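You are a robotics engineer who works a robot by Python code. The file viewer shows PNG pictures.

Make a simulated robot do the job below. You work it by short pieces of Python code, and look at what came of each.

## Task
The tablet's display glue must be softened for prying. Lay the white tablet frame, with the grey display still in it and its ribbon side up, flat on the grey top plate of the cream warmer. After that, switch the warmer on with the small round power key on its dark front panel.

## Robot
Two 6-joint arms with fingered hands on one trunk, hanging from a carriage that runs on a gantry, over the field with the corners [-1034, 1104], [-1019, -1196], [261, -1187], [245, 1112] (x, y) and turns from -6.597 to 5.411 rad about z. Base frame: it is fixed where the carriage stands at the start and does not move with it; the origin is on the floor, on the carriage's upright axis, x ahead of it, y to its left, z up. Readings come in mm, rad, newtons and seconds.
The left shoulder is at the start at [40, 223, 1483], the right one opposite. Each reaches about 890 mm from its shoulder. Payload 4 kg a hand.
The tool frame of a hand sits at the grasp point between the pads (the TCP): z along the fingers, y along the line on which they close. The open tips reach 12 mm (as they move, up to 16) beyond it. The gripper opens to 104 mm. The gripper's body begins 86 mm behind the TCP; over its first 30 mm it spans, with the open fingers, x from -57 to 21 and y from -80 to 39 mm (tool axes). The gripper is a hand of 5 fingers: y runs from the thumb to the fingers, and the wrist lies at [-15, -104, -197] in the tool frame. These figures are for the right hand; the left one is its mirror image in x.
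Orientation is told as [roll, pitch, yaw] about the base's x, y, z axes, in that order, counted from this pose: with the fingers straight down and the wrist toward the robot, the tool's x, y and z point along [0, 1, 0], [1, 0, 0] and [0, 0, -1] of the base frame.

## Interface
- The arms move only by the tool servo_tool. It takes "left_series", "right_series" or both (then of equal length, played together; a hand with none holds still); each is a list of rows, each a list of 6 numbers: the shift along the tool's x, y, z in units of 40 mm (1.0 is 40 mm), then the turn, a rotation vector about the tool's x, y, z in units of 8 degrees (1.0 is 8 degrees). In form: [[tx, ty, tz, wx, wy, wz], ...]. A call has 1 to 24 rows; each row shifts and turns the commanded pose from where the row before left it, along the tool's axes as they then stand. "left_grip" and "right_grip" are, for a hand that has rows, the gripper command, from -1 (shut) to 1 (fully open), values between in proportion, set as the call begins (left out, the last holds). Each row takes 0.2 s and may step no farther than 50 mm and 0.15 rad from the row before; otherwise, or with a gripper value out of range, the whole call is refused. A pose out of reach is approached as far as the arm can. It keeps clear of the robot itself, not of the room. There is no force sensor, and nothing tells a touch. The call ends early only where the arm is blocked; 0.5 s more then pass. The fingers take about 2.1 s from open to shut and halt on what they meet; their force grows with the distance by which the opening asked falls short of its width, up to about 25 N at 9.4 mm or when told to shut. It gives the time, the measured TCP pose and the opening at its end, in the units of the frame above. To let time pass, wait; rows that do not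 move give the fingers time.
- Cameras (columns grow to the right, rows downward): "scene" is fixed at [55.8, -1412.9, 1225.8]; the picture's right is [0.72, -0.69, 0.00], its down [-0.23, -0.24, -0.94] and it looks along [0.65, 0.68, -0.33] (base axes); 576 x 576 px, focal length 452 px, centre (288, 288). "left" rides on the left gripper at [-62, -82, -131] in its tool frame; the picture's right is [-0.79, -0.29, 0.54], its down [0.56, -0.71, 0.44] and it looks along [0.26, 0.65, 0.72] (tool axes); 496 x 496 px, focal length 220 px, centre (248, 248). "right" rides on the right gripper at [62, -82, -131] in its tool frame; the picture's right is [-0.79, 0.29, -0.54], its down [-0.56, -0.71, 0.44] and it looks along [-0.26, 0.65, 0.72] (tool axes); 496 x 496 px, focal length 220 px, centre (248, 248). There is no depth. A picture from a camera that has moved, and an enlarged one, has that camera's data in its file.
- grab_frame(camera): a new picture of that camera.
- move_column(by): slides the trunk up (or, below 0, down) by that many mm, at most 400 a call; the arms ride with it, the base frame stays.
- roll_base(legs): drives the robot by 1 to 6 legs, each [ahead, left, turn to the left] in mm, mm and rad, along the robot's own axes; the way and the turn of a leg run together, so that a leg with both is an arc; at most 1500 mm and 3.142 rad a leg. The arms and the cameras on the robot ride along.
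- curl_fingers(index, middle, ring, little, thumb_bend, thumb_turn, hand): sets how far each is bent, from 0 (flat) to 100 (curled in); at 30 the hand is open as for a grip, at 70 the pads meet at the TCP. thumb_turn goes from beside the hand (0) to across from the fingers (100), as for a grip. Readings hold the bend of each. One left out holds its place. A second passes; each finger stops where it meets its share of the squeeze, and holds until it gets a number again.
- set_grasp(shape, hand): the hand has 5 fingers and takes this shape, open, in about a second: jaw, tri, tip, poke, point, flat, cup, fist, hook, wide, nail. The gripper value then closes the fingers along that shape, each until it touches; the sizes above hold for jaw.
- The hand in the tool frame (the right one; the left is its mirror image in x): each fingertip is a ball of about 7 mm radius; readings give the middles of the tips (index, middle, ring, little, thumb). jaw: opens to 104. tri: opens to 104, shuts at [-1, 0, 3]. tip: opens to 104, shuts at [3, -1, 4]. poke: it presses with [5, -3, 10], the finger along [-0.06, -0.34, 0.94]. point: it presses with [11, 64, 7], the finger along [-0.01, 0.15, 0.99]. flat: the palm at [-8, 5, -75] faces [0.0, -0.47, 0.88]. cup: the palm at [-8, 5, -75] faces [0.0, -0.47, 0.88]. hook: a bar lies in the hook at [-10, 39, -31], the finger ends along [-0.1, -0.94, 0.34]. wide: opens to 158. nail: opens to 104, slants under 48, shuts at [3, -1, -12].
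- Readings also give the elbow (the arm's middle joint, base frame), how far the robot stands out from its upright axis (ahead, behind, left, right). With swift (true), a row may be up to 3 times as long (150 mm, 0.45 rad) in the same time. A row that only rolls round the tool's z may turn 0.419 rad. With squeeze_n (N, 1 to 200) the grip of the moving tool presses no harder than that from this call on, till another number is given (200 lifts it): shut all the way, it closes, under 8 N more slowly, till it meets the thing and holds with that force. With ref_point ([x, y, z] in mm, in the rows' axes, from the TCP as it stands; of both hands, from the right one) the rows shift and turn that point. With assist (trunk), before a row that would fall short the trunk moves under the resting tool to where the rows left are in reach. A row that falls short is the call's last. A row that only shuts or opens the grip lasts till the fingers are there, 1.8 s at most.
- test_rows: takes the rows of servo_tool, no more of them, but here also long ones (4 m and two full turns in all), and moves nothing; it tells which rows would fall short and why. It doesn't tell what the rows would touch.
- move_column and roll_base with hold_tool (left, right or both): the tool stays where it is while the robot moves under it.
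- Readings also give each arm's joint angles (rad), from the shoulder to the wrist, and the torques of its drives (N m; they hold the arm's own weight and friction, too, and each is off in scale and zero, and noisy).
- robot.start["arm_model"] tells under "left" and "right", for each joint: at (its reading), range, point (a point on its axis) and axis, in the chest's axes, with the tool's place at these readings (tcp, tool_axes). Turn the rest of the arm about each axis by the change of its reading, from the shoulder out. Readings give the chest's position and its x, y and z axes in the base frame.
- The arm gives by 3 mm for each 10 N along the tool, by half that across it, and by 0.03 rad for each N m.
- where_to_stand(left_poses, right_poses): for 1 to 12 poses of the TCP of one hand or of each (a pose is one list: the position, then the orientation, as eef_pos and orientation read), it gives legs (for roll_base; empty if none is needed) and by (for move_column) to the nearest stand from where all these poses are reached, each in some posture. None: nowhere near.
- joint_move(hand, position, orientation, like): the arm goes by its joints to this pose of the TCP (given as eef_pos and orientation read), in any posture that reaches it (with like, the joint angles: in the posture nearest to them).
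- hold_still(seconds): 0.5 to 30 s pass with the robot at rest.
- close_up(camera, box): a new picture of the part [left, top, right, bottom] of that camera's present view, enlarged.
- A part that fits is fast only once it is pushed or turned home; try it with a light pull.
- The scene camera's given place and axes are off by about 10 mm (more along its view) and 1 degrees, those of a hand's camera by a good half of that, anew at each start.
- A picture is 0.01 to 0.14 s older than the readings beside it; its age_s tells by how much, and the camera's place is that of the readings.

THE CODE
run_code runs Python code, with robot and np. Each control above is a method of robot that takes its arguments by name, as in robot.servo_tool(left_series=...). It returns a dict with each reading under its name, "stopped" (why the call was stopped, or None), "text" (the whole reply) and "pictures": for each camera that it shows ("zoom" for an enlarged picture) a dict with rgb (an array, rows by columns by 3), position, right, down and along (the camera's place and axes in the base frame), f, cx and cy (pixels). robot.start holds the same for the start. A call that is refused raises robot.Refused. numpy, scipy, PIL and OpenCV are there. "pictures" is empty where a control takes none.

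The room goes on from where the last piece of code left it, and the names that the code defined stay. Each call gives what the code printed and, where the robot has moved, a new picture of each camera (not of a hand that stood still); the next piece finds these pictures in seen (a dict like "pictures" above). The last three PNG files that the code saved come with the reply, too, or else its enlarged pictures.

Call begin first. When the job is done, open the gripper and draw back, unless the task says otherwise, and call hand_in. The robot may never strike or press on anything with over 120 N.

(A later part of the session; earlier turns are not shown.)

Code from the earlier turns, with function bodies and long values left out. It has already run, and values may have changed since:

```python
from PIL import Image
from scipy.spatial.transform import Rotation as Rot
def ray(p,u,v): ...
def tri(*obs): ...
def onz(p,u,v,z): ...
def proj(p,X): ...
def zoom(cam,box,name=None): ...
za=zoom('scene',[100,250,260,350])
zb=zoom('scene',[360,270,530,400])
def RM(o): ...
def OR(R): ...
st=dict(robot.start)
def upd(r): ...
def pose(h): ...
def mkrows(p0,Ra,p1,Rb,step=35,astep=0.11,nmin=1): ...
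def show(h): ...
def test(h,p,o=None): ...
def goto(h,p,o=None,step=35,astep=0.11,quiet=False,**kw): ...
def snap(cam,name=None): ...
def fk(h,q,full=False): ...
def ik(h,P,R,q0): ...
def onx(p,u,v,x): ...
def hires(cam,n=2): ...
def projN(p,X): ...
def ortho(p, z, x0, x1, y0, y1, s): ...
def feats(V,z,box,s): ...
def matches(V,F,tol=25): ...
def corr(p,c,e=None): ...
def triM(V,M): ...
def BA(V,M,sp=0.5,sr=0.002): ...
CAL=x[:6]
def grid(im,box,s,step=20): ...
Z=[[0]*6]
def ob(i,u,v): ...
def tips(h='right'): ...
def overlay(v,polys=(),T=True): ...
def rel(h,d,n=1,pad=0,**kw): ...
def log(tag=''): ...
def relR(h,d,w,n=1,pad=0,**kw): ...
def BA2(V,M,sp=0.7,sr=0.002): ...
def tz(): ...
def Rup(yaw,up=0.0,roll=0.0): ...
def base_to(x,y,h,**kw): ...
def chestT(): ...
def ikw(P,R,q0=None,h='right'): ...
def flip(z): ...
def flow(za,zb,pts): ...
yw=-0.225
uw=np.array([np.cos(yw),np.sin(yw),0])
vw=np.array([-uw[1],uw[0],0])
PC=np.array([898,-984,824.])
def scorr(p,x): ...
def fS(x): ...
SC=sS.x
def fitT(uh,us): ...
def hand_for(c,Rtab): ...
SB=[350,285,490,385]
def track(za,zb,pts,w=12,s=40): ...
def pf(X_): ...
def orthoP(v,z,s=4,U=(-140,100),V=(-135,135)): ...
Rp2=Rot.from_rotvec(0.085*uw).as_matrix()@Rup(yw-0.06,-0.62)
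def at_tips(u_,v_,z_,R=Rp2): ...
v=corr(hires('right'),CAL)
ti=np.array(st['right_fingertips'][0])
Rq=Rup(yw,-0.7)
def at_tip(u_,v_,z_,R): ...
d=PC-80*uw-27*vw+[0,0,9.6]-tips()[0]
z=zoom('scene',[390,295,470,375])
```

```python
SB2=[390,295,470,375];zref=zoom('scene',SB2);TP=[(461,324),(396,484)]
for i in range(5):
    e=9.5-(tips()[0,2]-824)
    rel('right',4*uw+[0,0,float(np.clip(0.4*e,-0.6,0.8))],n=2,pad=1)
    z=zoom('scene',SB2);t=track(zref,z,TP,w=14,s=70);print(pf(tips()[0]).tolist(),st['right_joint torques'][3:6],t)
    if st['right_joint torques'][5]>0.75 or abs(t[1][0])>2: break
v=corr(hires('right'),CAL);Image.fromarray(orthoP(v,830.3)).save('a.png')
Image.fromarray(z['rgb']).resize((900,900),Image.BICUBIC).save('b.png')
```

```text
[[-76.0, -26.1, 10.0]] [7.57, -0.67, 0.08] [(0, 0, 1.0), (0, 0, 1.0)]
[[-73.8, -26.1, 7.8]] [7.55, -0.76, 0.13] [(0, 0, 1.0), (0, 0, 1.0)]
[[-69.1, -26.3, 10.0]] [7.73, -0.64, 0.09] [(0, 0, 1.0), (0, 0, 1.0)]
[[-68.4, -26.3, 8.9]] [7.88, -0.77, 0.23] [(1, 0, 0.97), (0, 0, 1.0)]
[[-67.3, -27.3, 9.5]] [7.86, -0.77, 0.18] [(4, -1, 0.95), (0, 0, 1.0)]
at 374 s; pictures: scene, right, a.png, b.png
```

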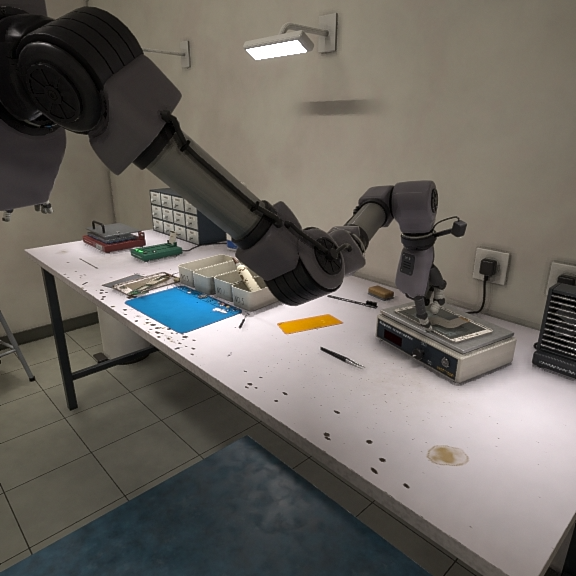

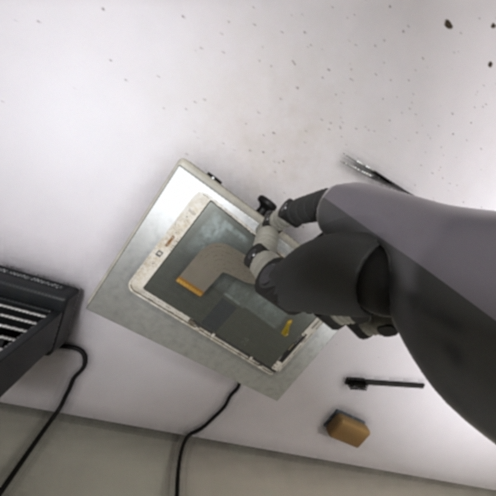

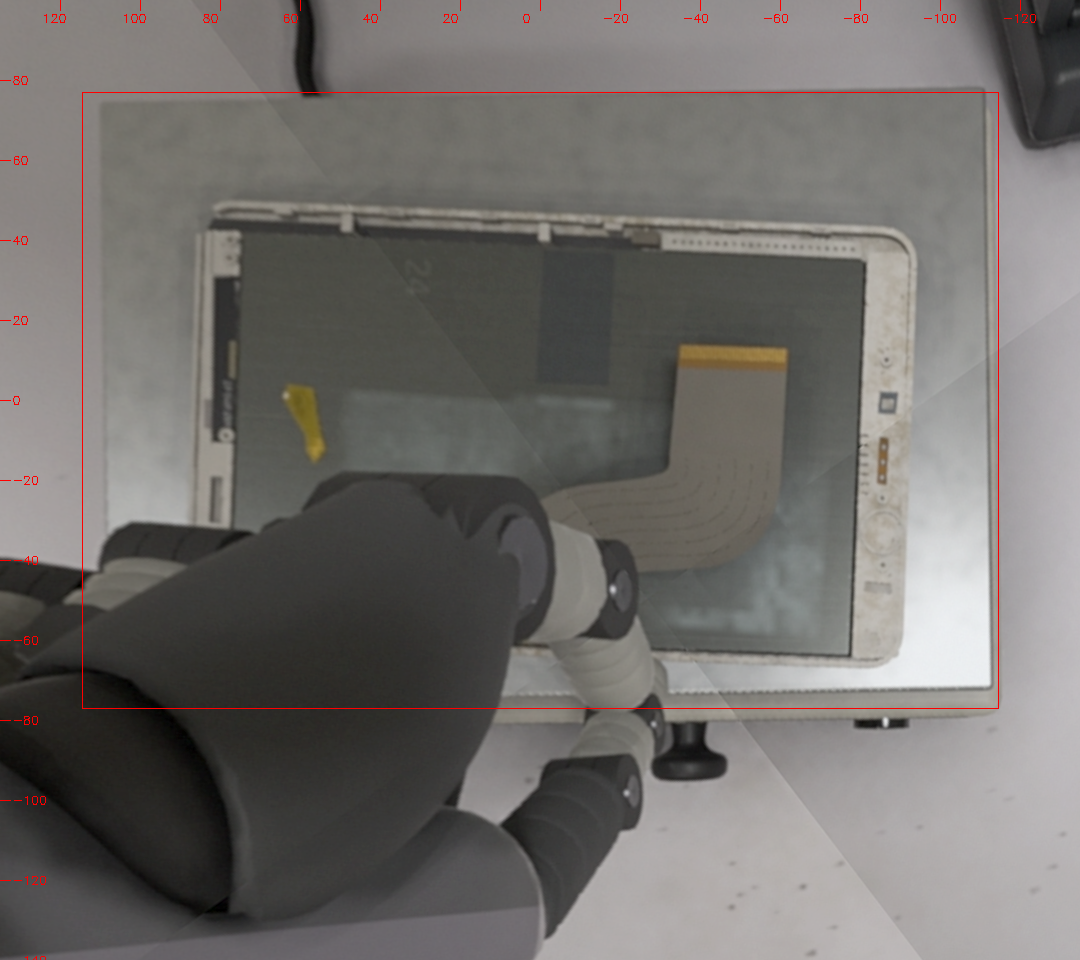

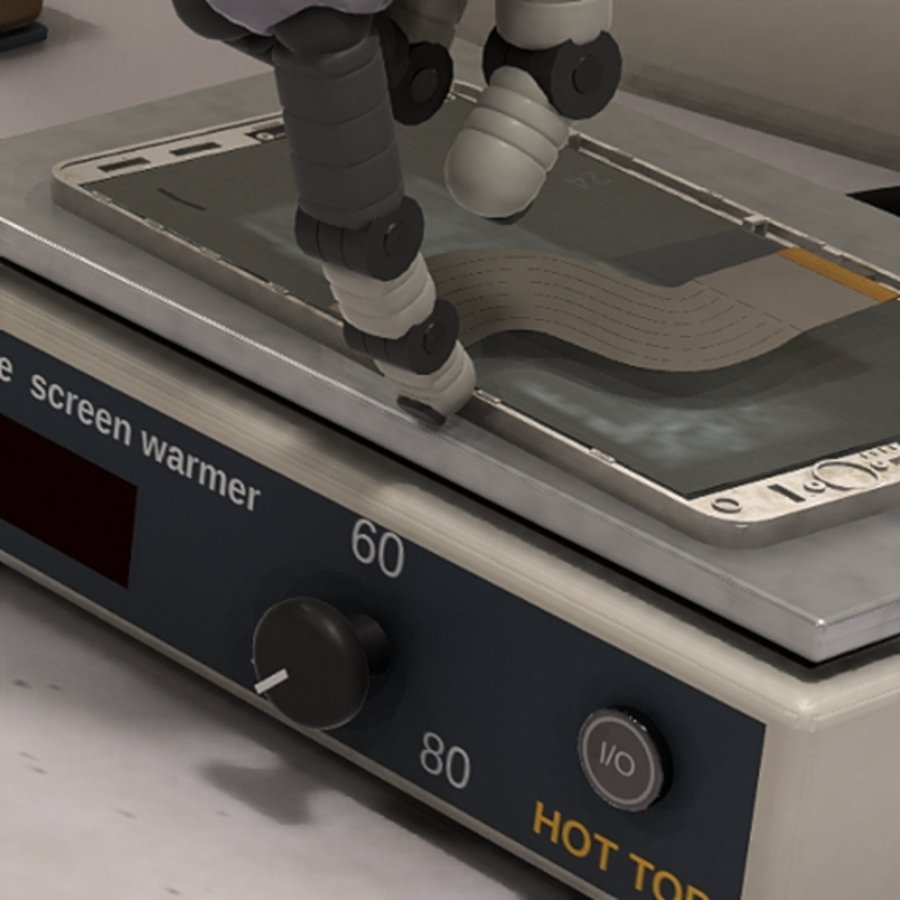

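```python
for i in range(5):
    e=8.3-(tips()[0,2]-824)
    rel('right',3*uw+[0,0,float(np.clip(0.6*e,-0.8,0.5))],n=2,pad=1)
    z=zoom('scene',SB2);t=track(zref,z,TP,w=14,s=70);print(pf(tips()[0]).tolist(),st['right_joint torques'][3:6],t)
    if st['right_joint torques'][5]>0.75 or abs(t[1][0])>2 or t[0][0]>36 or tips()[0,2]>836: break
Image.fromarray(z['rgb']).resize((900,900),Image.BICUBIC).save('b.png')
rel('right',-12*uw+[0,0,5],n=3)
rel('right',-25*uw+[0,0,40],n=4,pad=1);upd(robot.hold_still(seconds=0.5))
v=corr(hires('right'),CAL);Image.fromarray(orthoP(v,830.3)).save('a.png')
```

```text
[[-64.5, -25.0, 8.3]] [7.87, -0.69, 0.18] [(12, -3, 0.96), (0, 0, 1.0)]
[[-61.9, -26.8, 9.4]] [8.22, -0.74, 0.25] [(26, -6, 0.98), (0, 0, 1.0)]
[[-58.0, -28.0, 8.1]] [7.77, -0.72, 0.34] [(36, -8, 0.93), (0, 0, 1.0)]
[[-54.9, -26.1, 9.5]] [7.22, -0.69, 0.19] [(45, -12, 0.96), (0, 0, 1.0)]
at 381 s; pictures: scene, right, b.png, a.png
```

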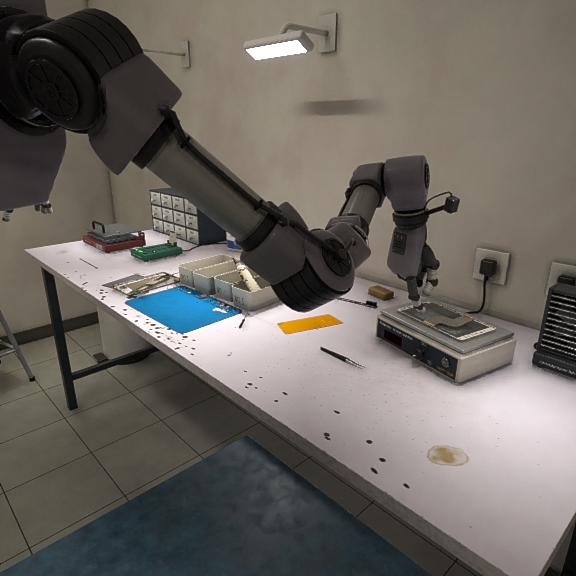

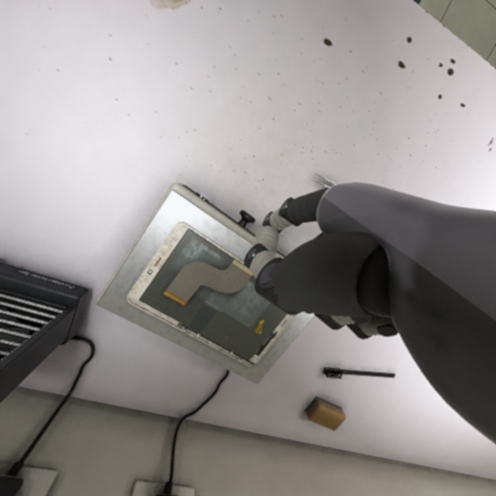

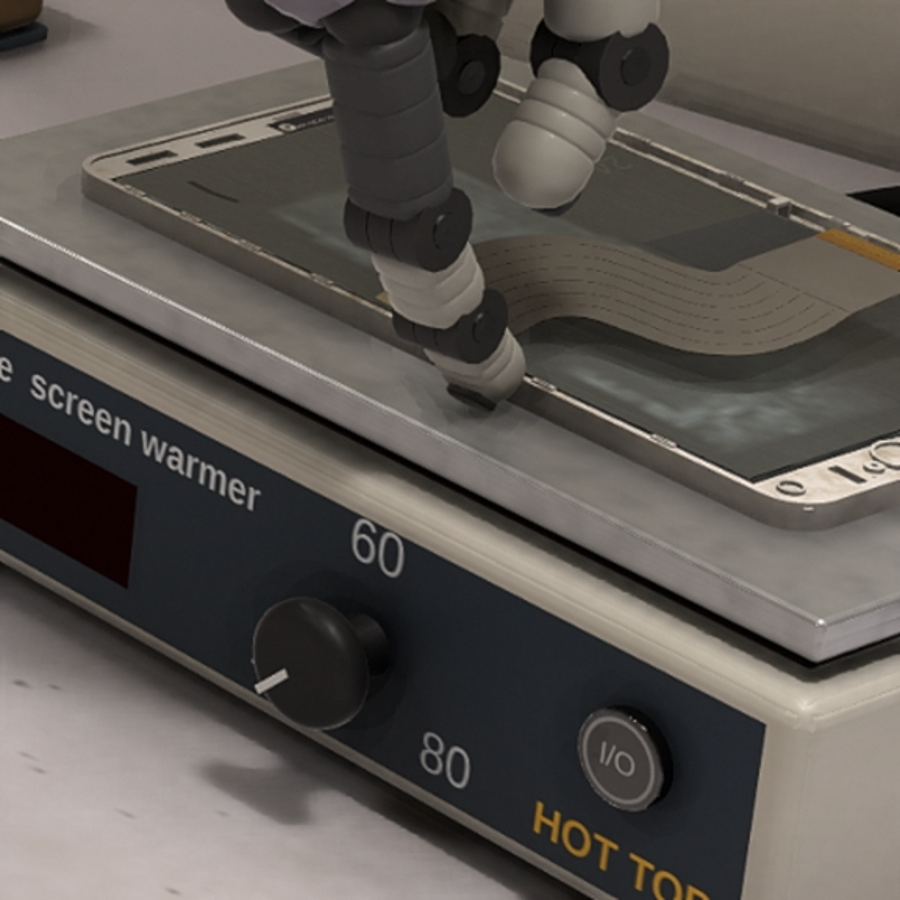

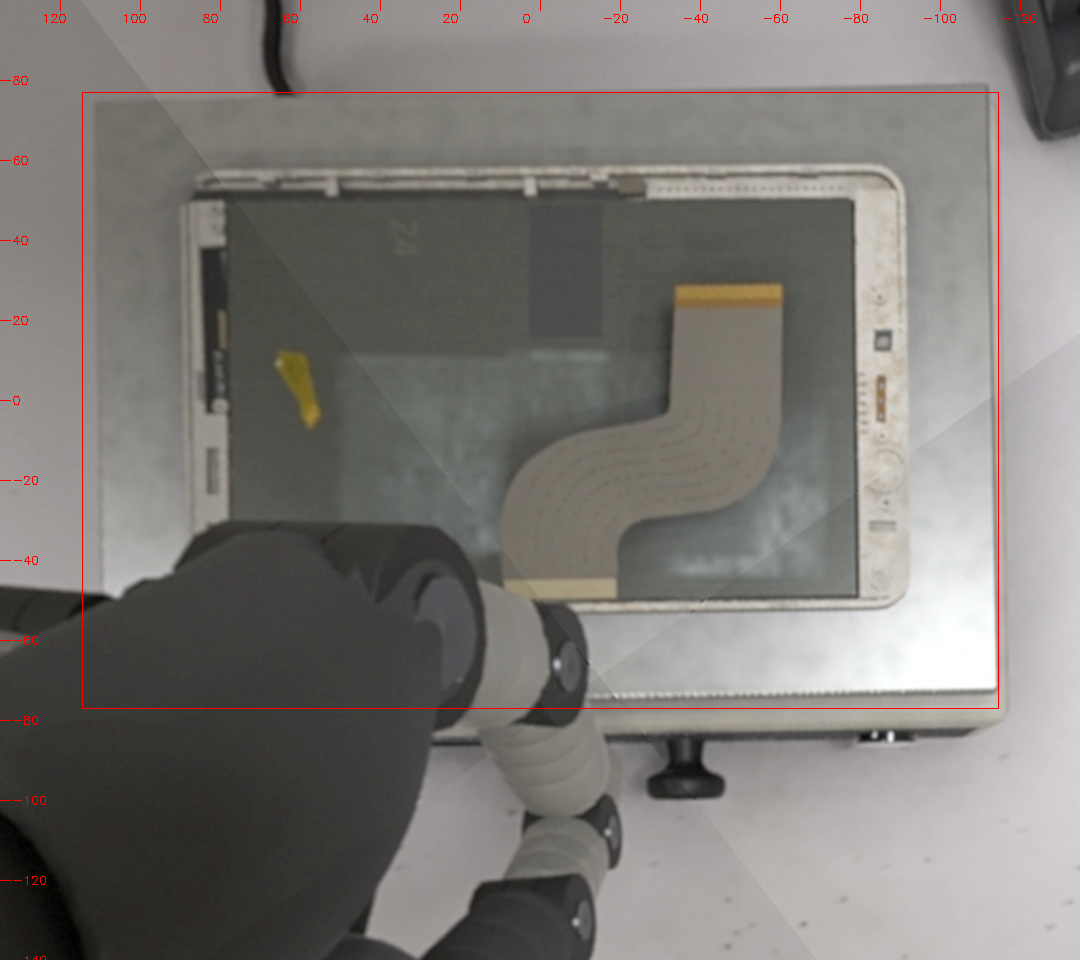

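```python
rel('right',-60*uw+[0,0,10],n=4,pad=1)
upd(robot.set_grasp(shape='poke',hand='right'));upd(robot.hold_still(seconds=1));print(st['right_fingertips'])
ti=np.array(st['right_fingertips'][0]);Rk=Rup(yw+0.016-0.06,-0.33);print('finger dir',Rk@np.array([-0.06,-0.34,0.94]),uw)
KEY=np.array([-84,-87,789.3-824])
for uu in (-150,-125,-85): print(ikw(at_tip(uu,KEY[1],KEY[2],Rk),Rk))
goto('right',at_tip(-150,KEY[1],60,Rk),Rk)
goto('right',at_tip(-135,KEY[1],KEY[2],Rk),Rk,step=15);upd(robot.hold_still(seconds=0.5));print(pf(tips()),st['right_joint torques'])
SB3=[385,315,475,395]
zk_s=zoom('scene',SB3);Image.fromarray(overlay(scorr(zk_s,SC))).resize((1152,1152),Image.BICUBIC).save('b.png')
zk_h=zoom('right',[170,230,310,370]);zk_h['tcp'],zk_h['R']=pose('right')
Image.fromarray(overlay(corr(zk_h,CAL))[::-1,::-1]).resize((992,992),Image.BICUBIC).save('a.png')
```

```text
[[5.1, 0.1, 3.4], [-9.5, -3.6, -46.9], [-26.0, -7.2, -54.5], [-41.7, -9.0, -61.9], [5.9, -3.4, -41.1]]
finger dir [ 0.979 -0.208  0.017] [ 0.975 -0.223  0.   ]
(array([-0.309,  0.619,  0.   ,  1.756,  0.084, -1.059, -2.107]), 0.0)
(array([-0.236,  0.625,  0.   ,  1.68 ,  0.12 , -1.046, -2.156]), 0.0)
(array([-0.11 ,  0.623,  0.   ,  1.542,  0.168, -1.022, -2.247]), 0.0)
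right t 386.3 pos [734.1, -1031.3, 885.6] ori [0.003, 1.244, 2.874] w 0.0 q [-0.436, 0.963, 0.0, 2.03, 0.274, -1.201, -1.859] stopped None
right t 388.2 pos [743.2, -1030.1, 789.7] ori [0.0, 1.242, 2.873] w 0.0 q [-0.267, 0.618, 0.0, 1.721, 0.099, -1.058, -2.135] stopped None
[[-137.6  -84.9  -35.3]
 [-183.3  -68.3  -15.5]
 [-188.6  -51.5   -9.7]
 [-194.4  -35.6   -5.6]
 [-178.6  -83.9  -17.6]] [7.62, 13.52, -0.22, 7.24, -0.85, 0.24, -0.15]
at 389 s; pictures: scene, right, b.png, a.png
```

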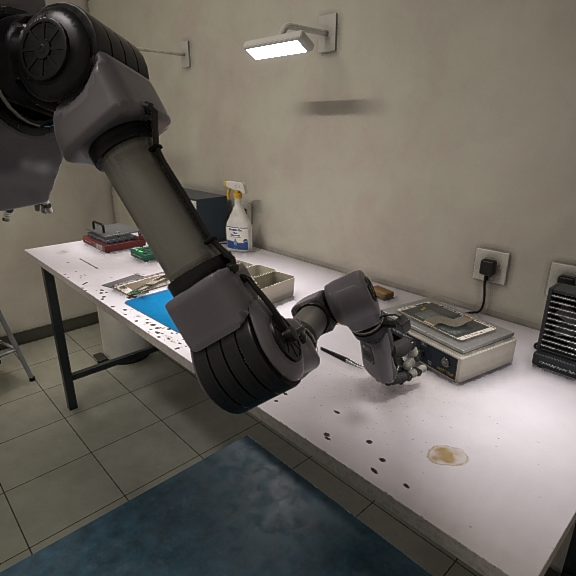

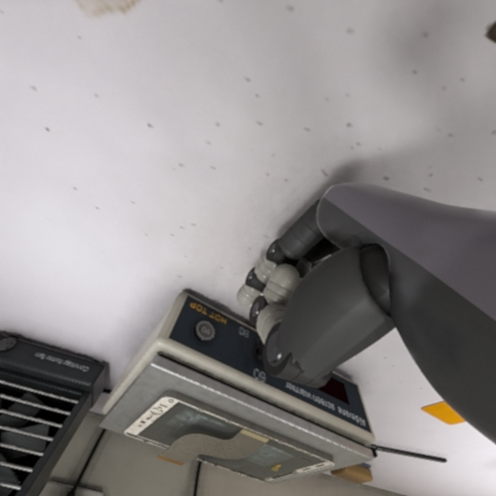

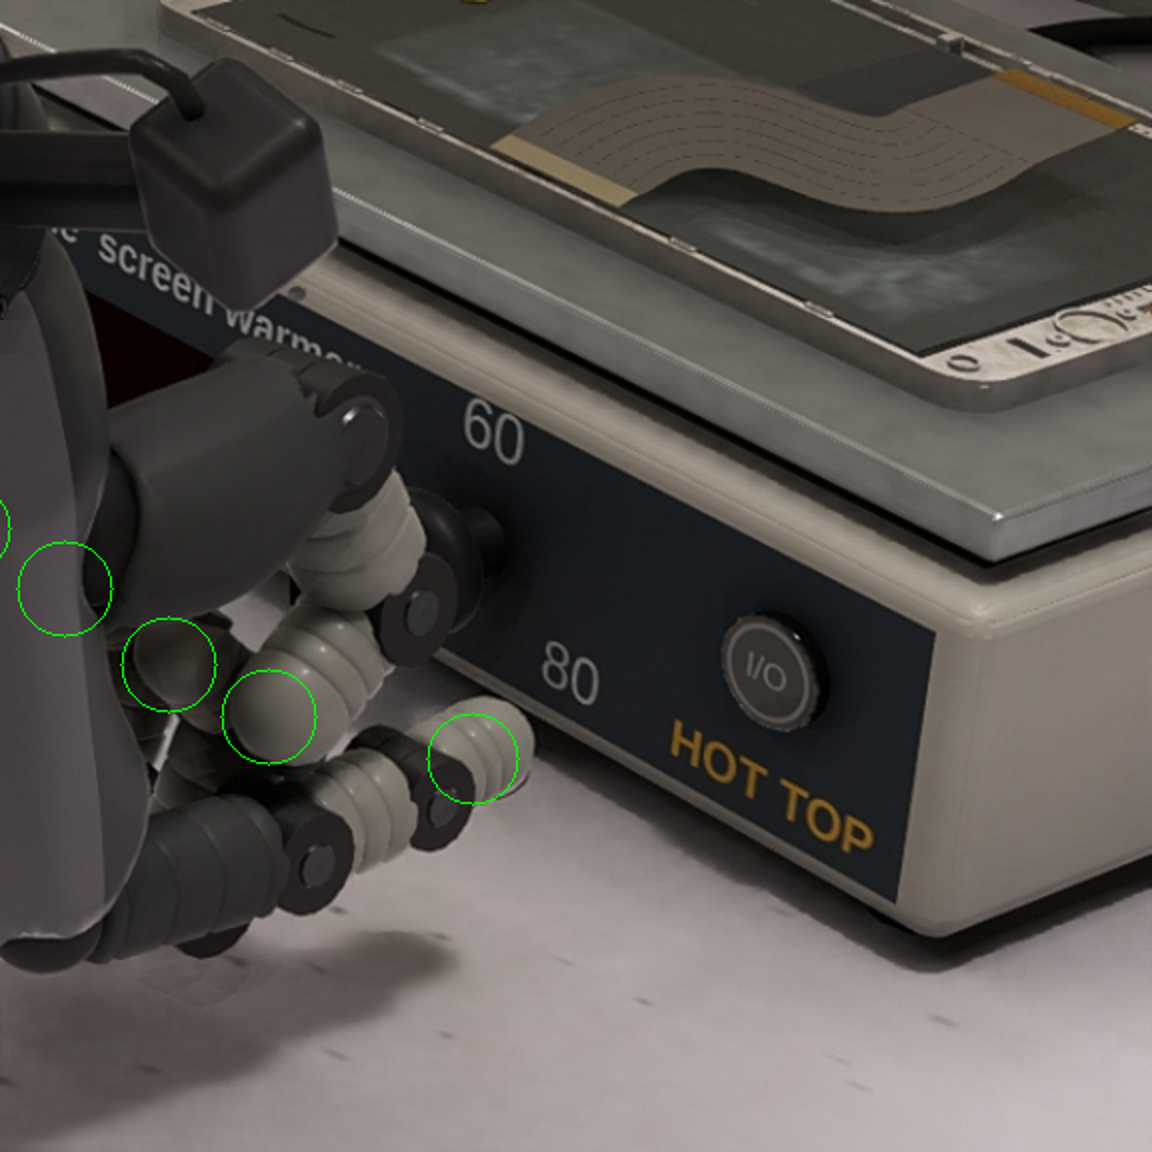

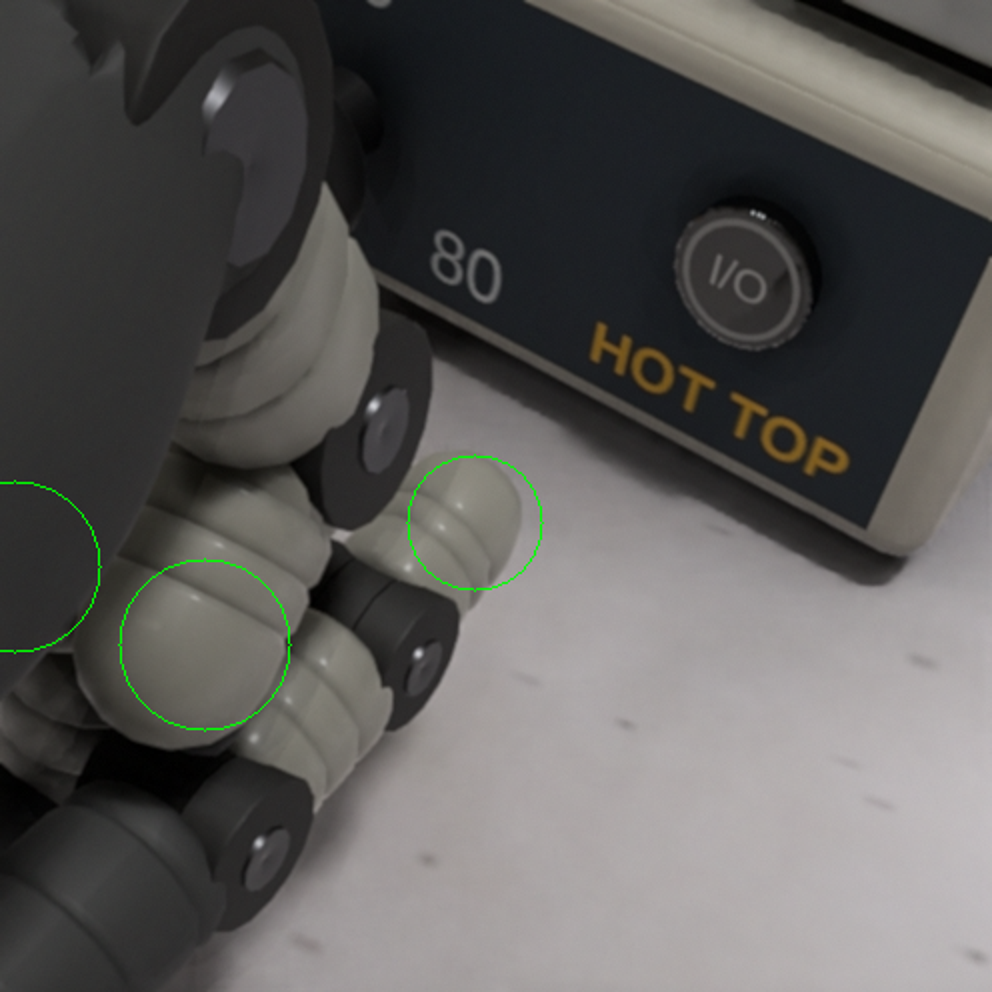

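```python
zs_=scorr(zk_s,SC);zh=corr(zk_h,CAL)
Kx,e=tri((zs_,766/2,671/2),(zh,496-738/2,496-279/2));print(pf(Kx),e)
Fx,e=tri((zs_,490/2,743/2),(zh,496-455/2,496-513/2));print(pf(Fx),e,pf(tips()[0]))
un=Rot.from_euler('z',0.016).apply(uw)
d=Kx-15*un-Fx;print(d)
rel('right',d,n=6,pad=2);upd(robot.hold_still(seconds=0.5));print(pf(tips()[0]),st['right_joint torques'])
SB4=[415,335,475,395]
zk_s=zoom('scene',SB4);Image.fromarray(zk_s['rgb']).resize((1152,1152),Image.BICUBIC).save('b.png')
zk_h=zoom('right',[190,250,280,340]);zk_h['tcp'],zk_h['R']=pose('right')
Image.fromarray(flip(zk_h)).resize((992,992),Image.BICUBIC).save('a.png')
```

```text
[[-78.6 -84.9 -37.8]] [1.5, 1.5]
[[-136.3  -83.7  -34.3]] [2.2, 2.2] [[-137.6  -84.9  -35.3]]
[ 41.238 -10.973  -3.528]
[[-94.6 -87.  -37.2]] [10.6, 14.07, -0.19, 7.08, -0.83, 0.31, -0.11]
at 391 s; pictures: scene, right, b.png, a.png
```

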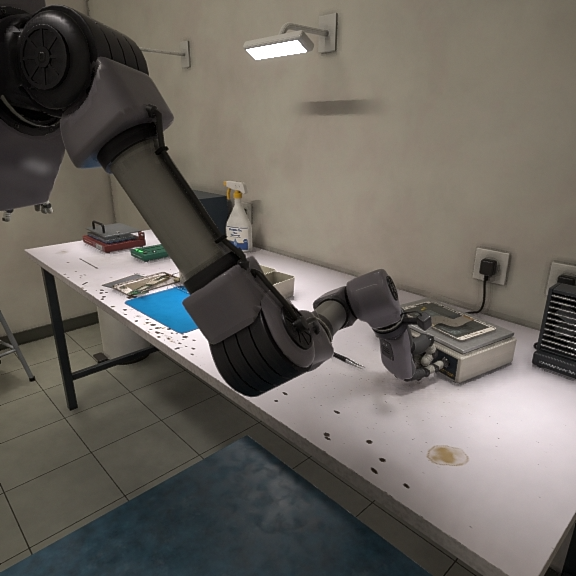

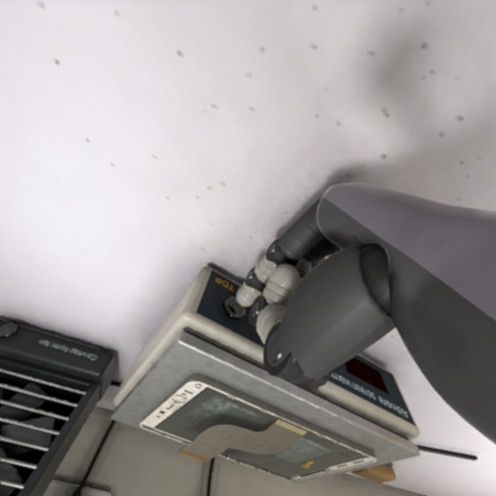

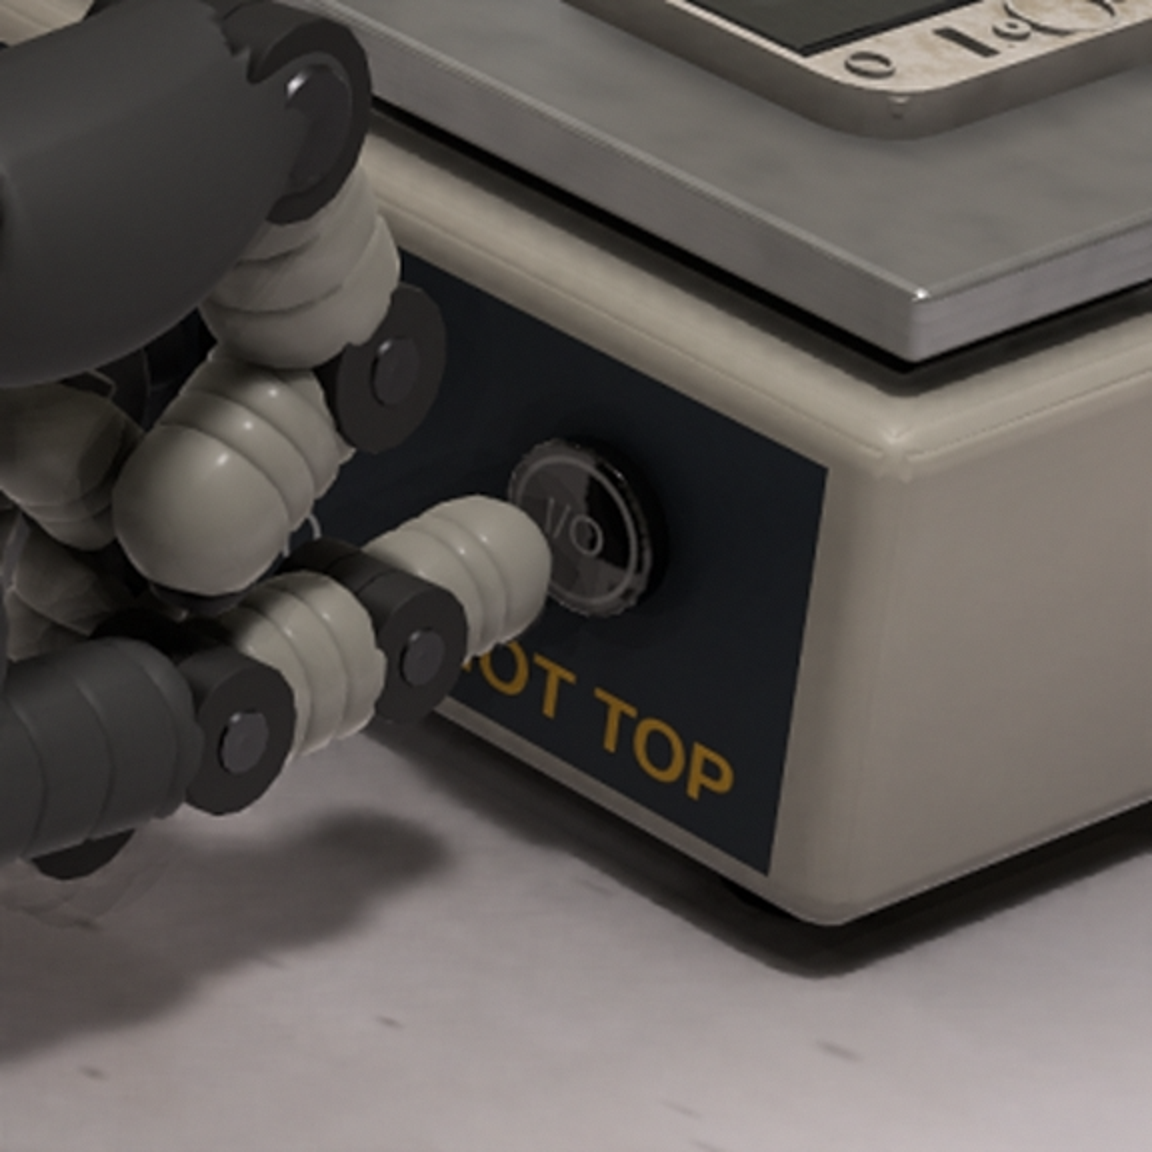

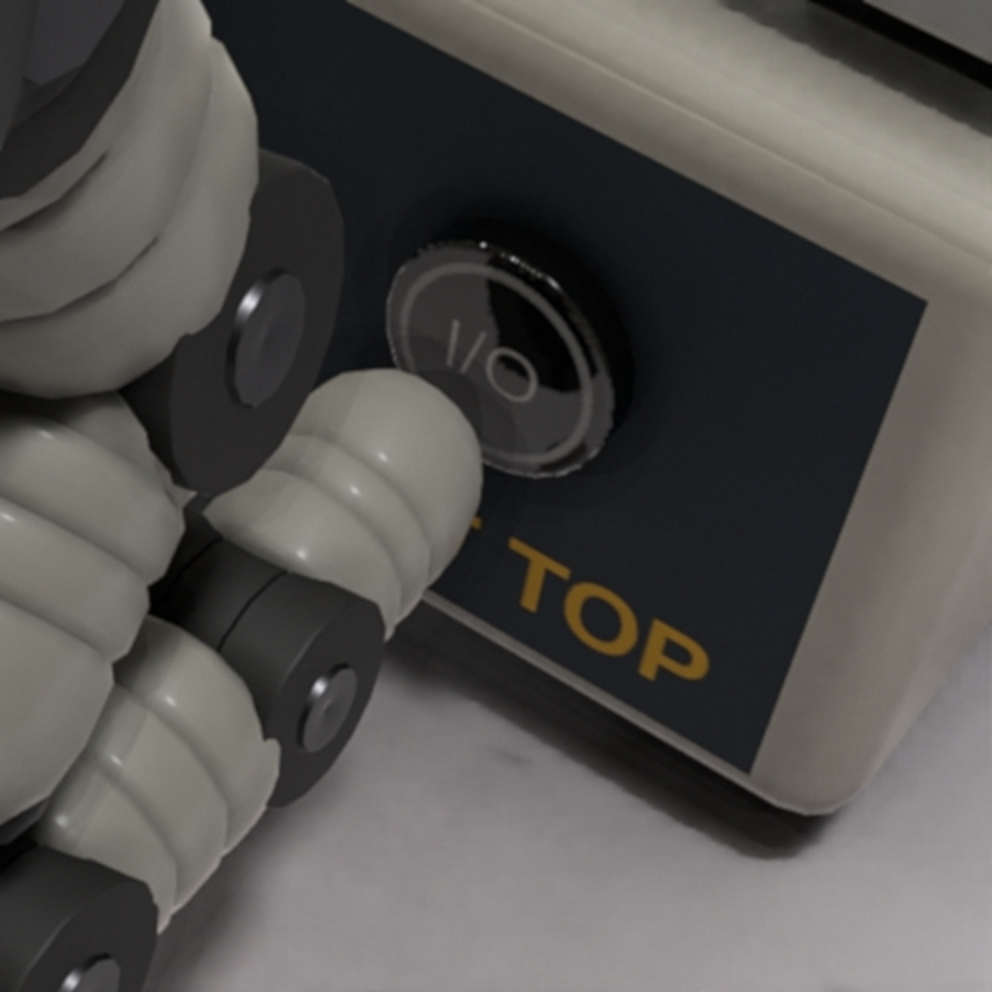

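```python
zs_=scorr(zk_s,SC);zh=corr(zk_h,CAL)
Kx,e=tri((zs_,572/2,527/2),(zh,496-490/2,496-357/2));print(pf(Kx),e)
Fx,e=tri((zs_,482/2,563/2),(zh,496-385/2,496-468/2));print(pf(Fx),e,pf(tips()[0]))
d=Kx-Fx;gap=d@un-7;lat=d-(d@un)*un;print('gap',gap,'lat',lat)
rel('right',np.clip(lat,-3,3)+un*max(0,gap-3),n=2,pad=1);print(pf(tips()[0]))
def redness():
    p=robot.grab_frame(camera='right')['pictures']['right'];a=p['rgb'][360:420,315:380].astype(int)
    return int(((a[...,0]-a[...,1])>70).sum()),int(a[...,0].max())
print('before',redness())
TP=[(460,150),(340,378)]
for i in range(10):
    rel('right',un*1.0,pad=1)
    z=zoom('scene',SB4);t=track(zk_s,z,TP,w=16,s=40);rd=redness()
    print(i,pf(tips()[0]).tolist(),[st['right_joint torques'][k] for k in (0,3,4,5)],t,rd)
    if rd[0]>3 or abs(t[0][0])>1 or st['right_joint torques'][5]>1.3: break
Image.fromarray(z['rgb']).resize((900,900),Image.BICUBIC).save('b.png')
Image.fromarray(flip(zoom('right',[190,250,400,460]))).resize((900,900),Image.BICUBIC).save('a.png')
```

```text
[[-82.4 -87.4 -34.9]] [1.4, 1.4]
[[-95.7 -88.1 -34.8]] [1.3, 1.3] [[-94.6 -87.  -37.2]]
gap 6.294669015466029 lat [ 0.092  0.434 -0.089]
[[-90.2 -87.1 -37.8]]
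before (0, 179)
0 [[-88.3, -85.6, -36.9]] [11.16, 7.1, -0.83, 0.26] [(0, 0, 1.0), (0, 0, 1.0)] (0, 173)
1 [[-88.5, -85.6, -37.0]] [10.63, 7.45, -0.85, 0.33] [(0, 0, 1.0), (0, 0, 1.0)] (0, 170)
2 [[-87.5, -85.3, -38.0]] [11.5, 6.97, -0.89, 0.27] [(0, 0, 1.0), (0, 0, 1.0)] (0, 165)
3 [[-87.3, -87.1, -39.2]] [10.67, 7.33, -0.9, 0.34] [(0, 0, 1.0), (0, 0, 1.0)] (0, 171)
4 [[-87.4, -84.1, -35.4]] [12.26, 7.13, -0.89, 0.41] [(0, 0, 1.0), (0, 0, 1.0)] (143, 255)
at 396 s; pictures: scene, right, b.png, a.png
```

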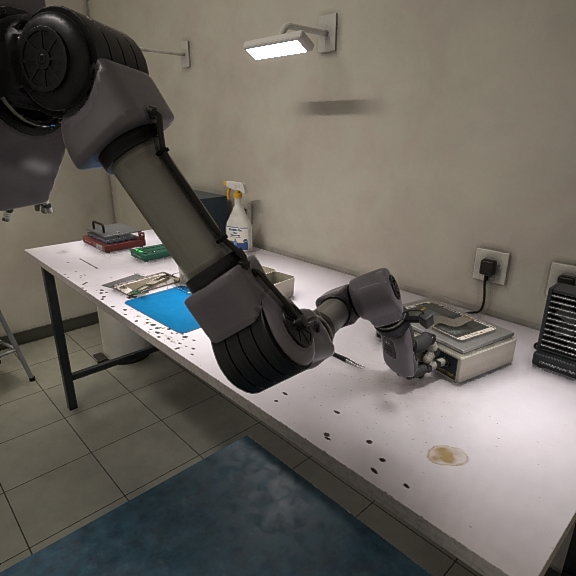

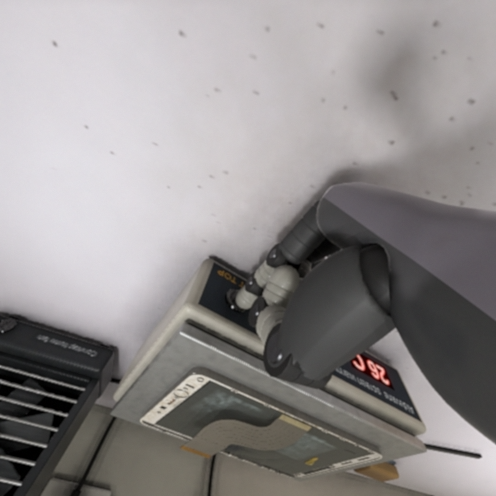

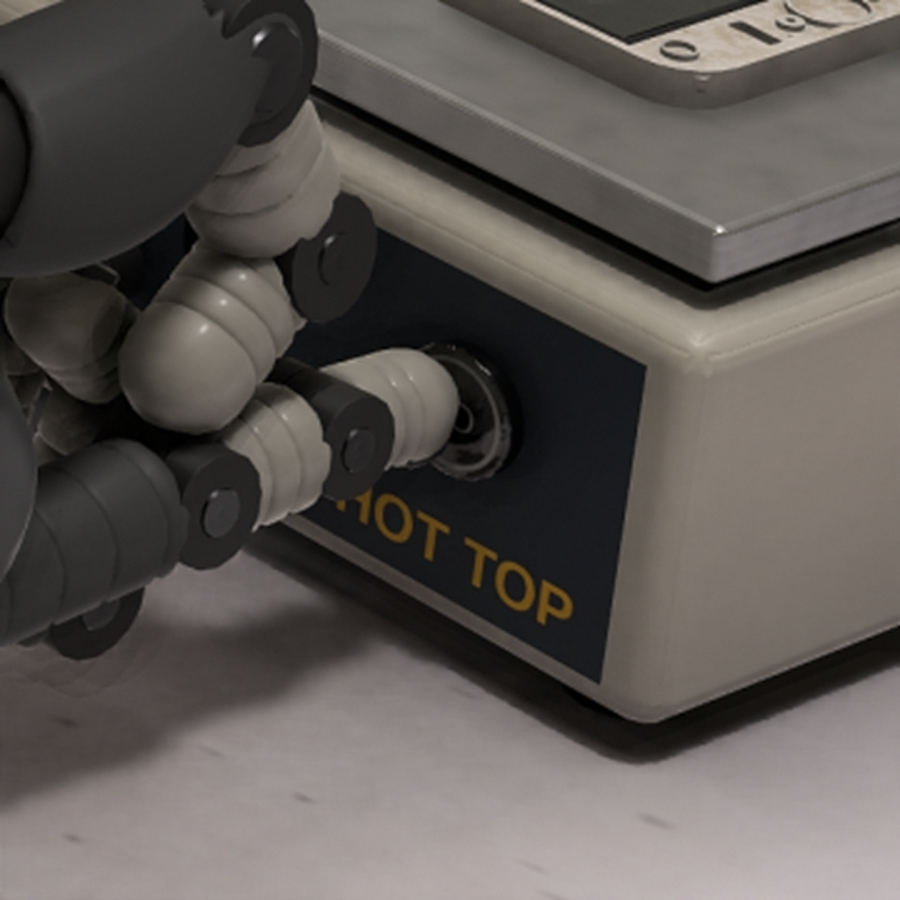

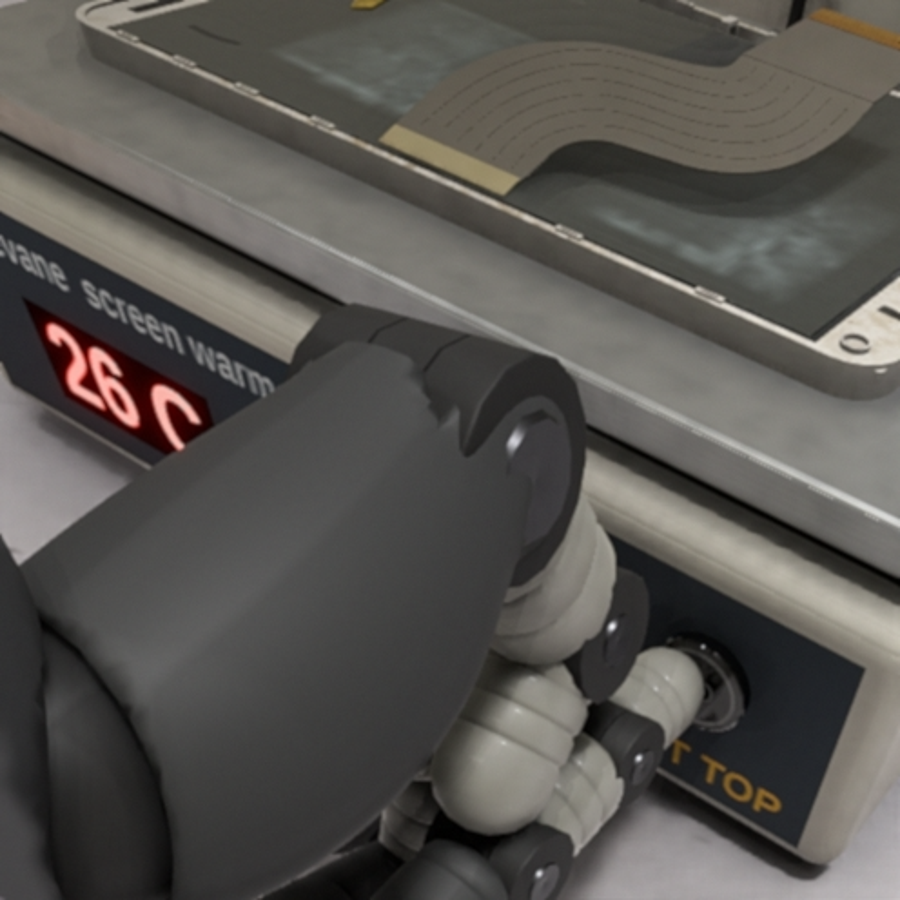

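```python
rel('right',-45*un,n=3)
rel('right',-20*un+[0,0,130],n=5,pad=1)
upd(robot.set_grasp(shape='jaw',hand='right'));upd(robot.servo_tool(right_series=Z*3,right_grip=1.0));show('right')
v=corr(hires('right'),CAL);Image.fromarray(v['rgb'][::-1,::-1]).save('c.png')
upd(robot.move_column(by=80))
x0,y0,h0=st['robot x, y, heading'];base_to(x0-420,y0+150,h0)
upd(robot.hold_still(seconds=10));show('right')
z=zoom('scene',[360,270,530,400]);Image.fromarray(np.hstack([zb['rgb'],z['rgb']])).save('a.png')
z=zoom('scene',[100,250,260,350]);Image.fromarray(np.hstack([za['rgb'],z['rgb']])).save('b.png')
```

```text
right t 400.1 pos [732.5, -1029.1, 913.5] ori [-0.003, 1.24, 2.868] w 103.8 q [-0.648, 1.326, 0.0, 2.11, 0.358, -1.084, -1.506] stopped None
base None [-304.4, -555.0, 0.479] [-305.4, -553.0, 1350.1]
right t 414.6 pos [312.9, -878.3, 994.3] ori [-0.006, 1.239, 2.868] w 103.8 q [-0.648, 1.325, 0.0, 2.108, 0.356, -1.082, -1.508] stopped None
at 415 s; pictures: scene, right, left, c.png, a.png, b.png
```

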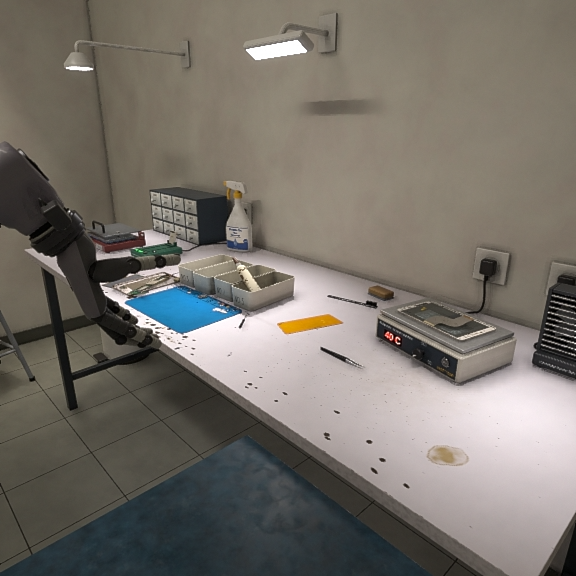

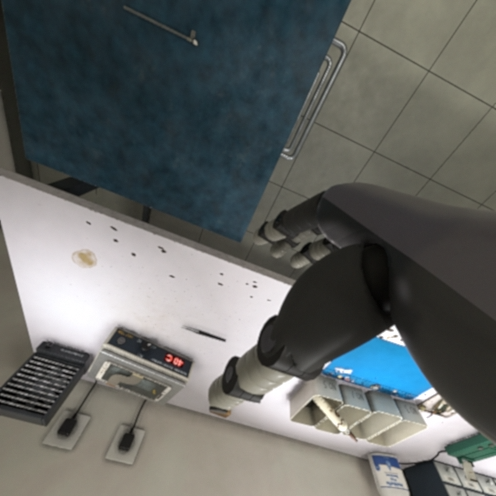

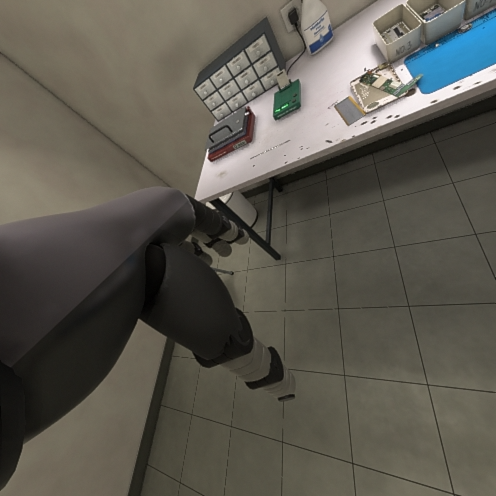

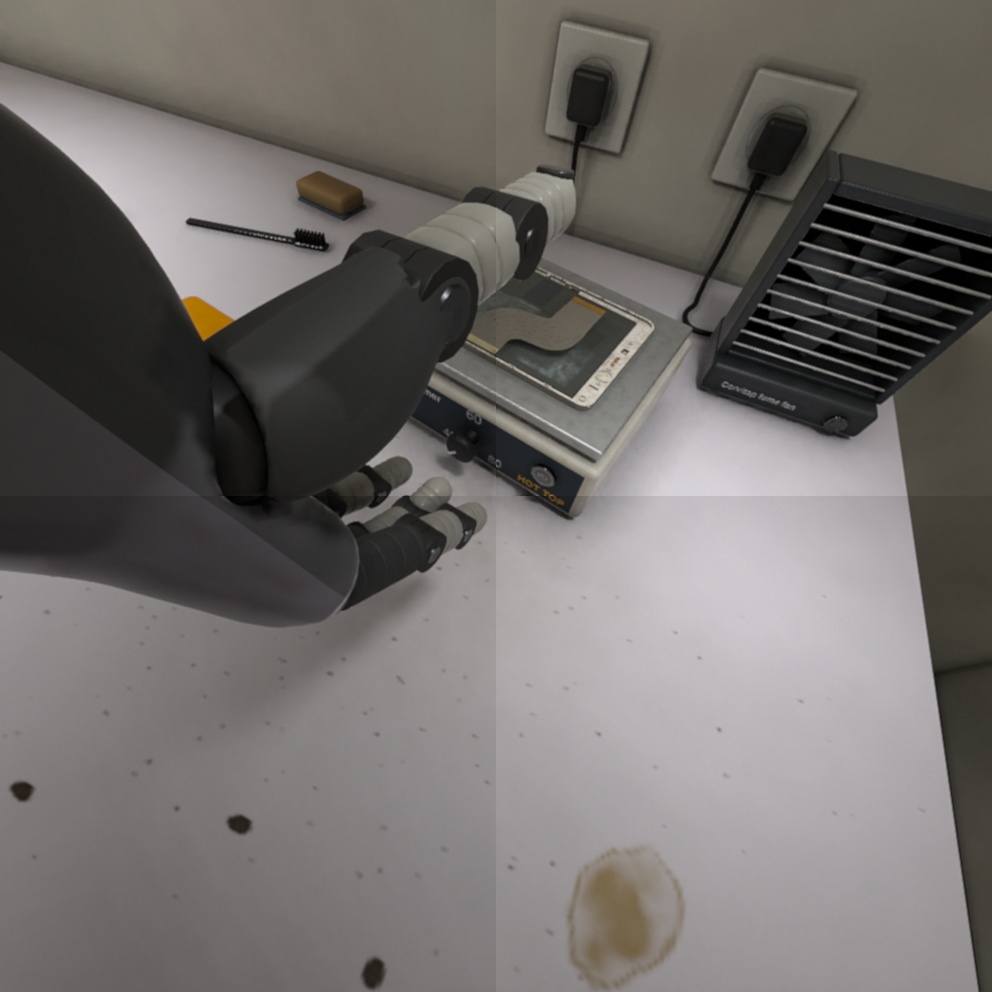

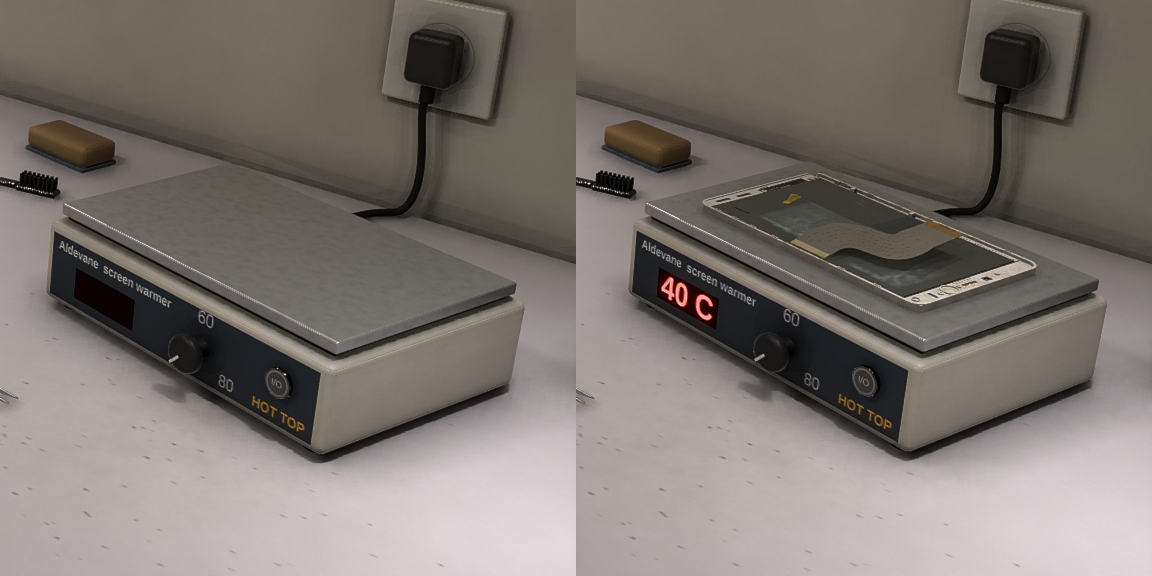

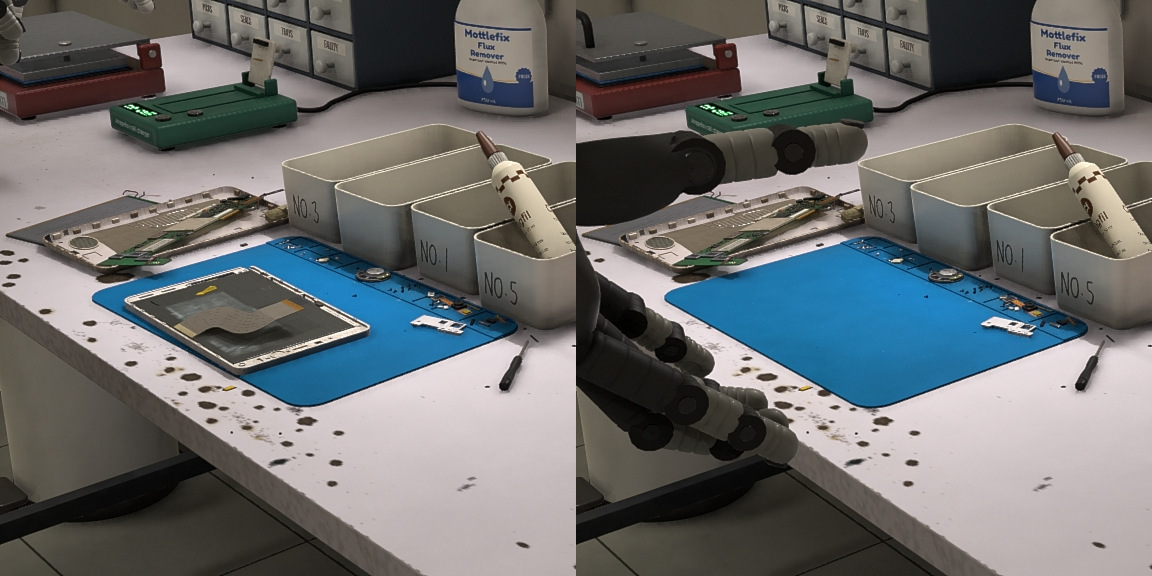

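Request:
hand_in()

```text
Handed in.
```

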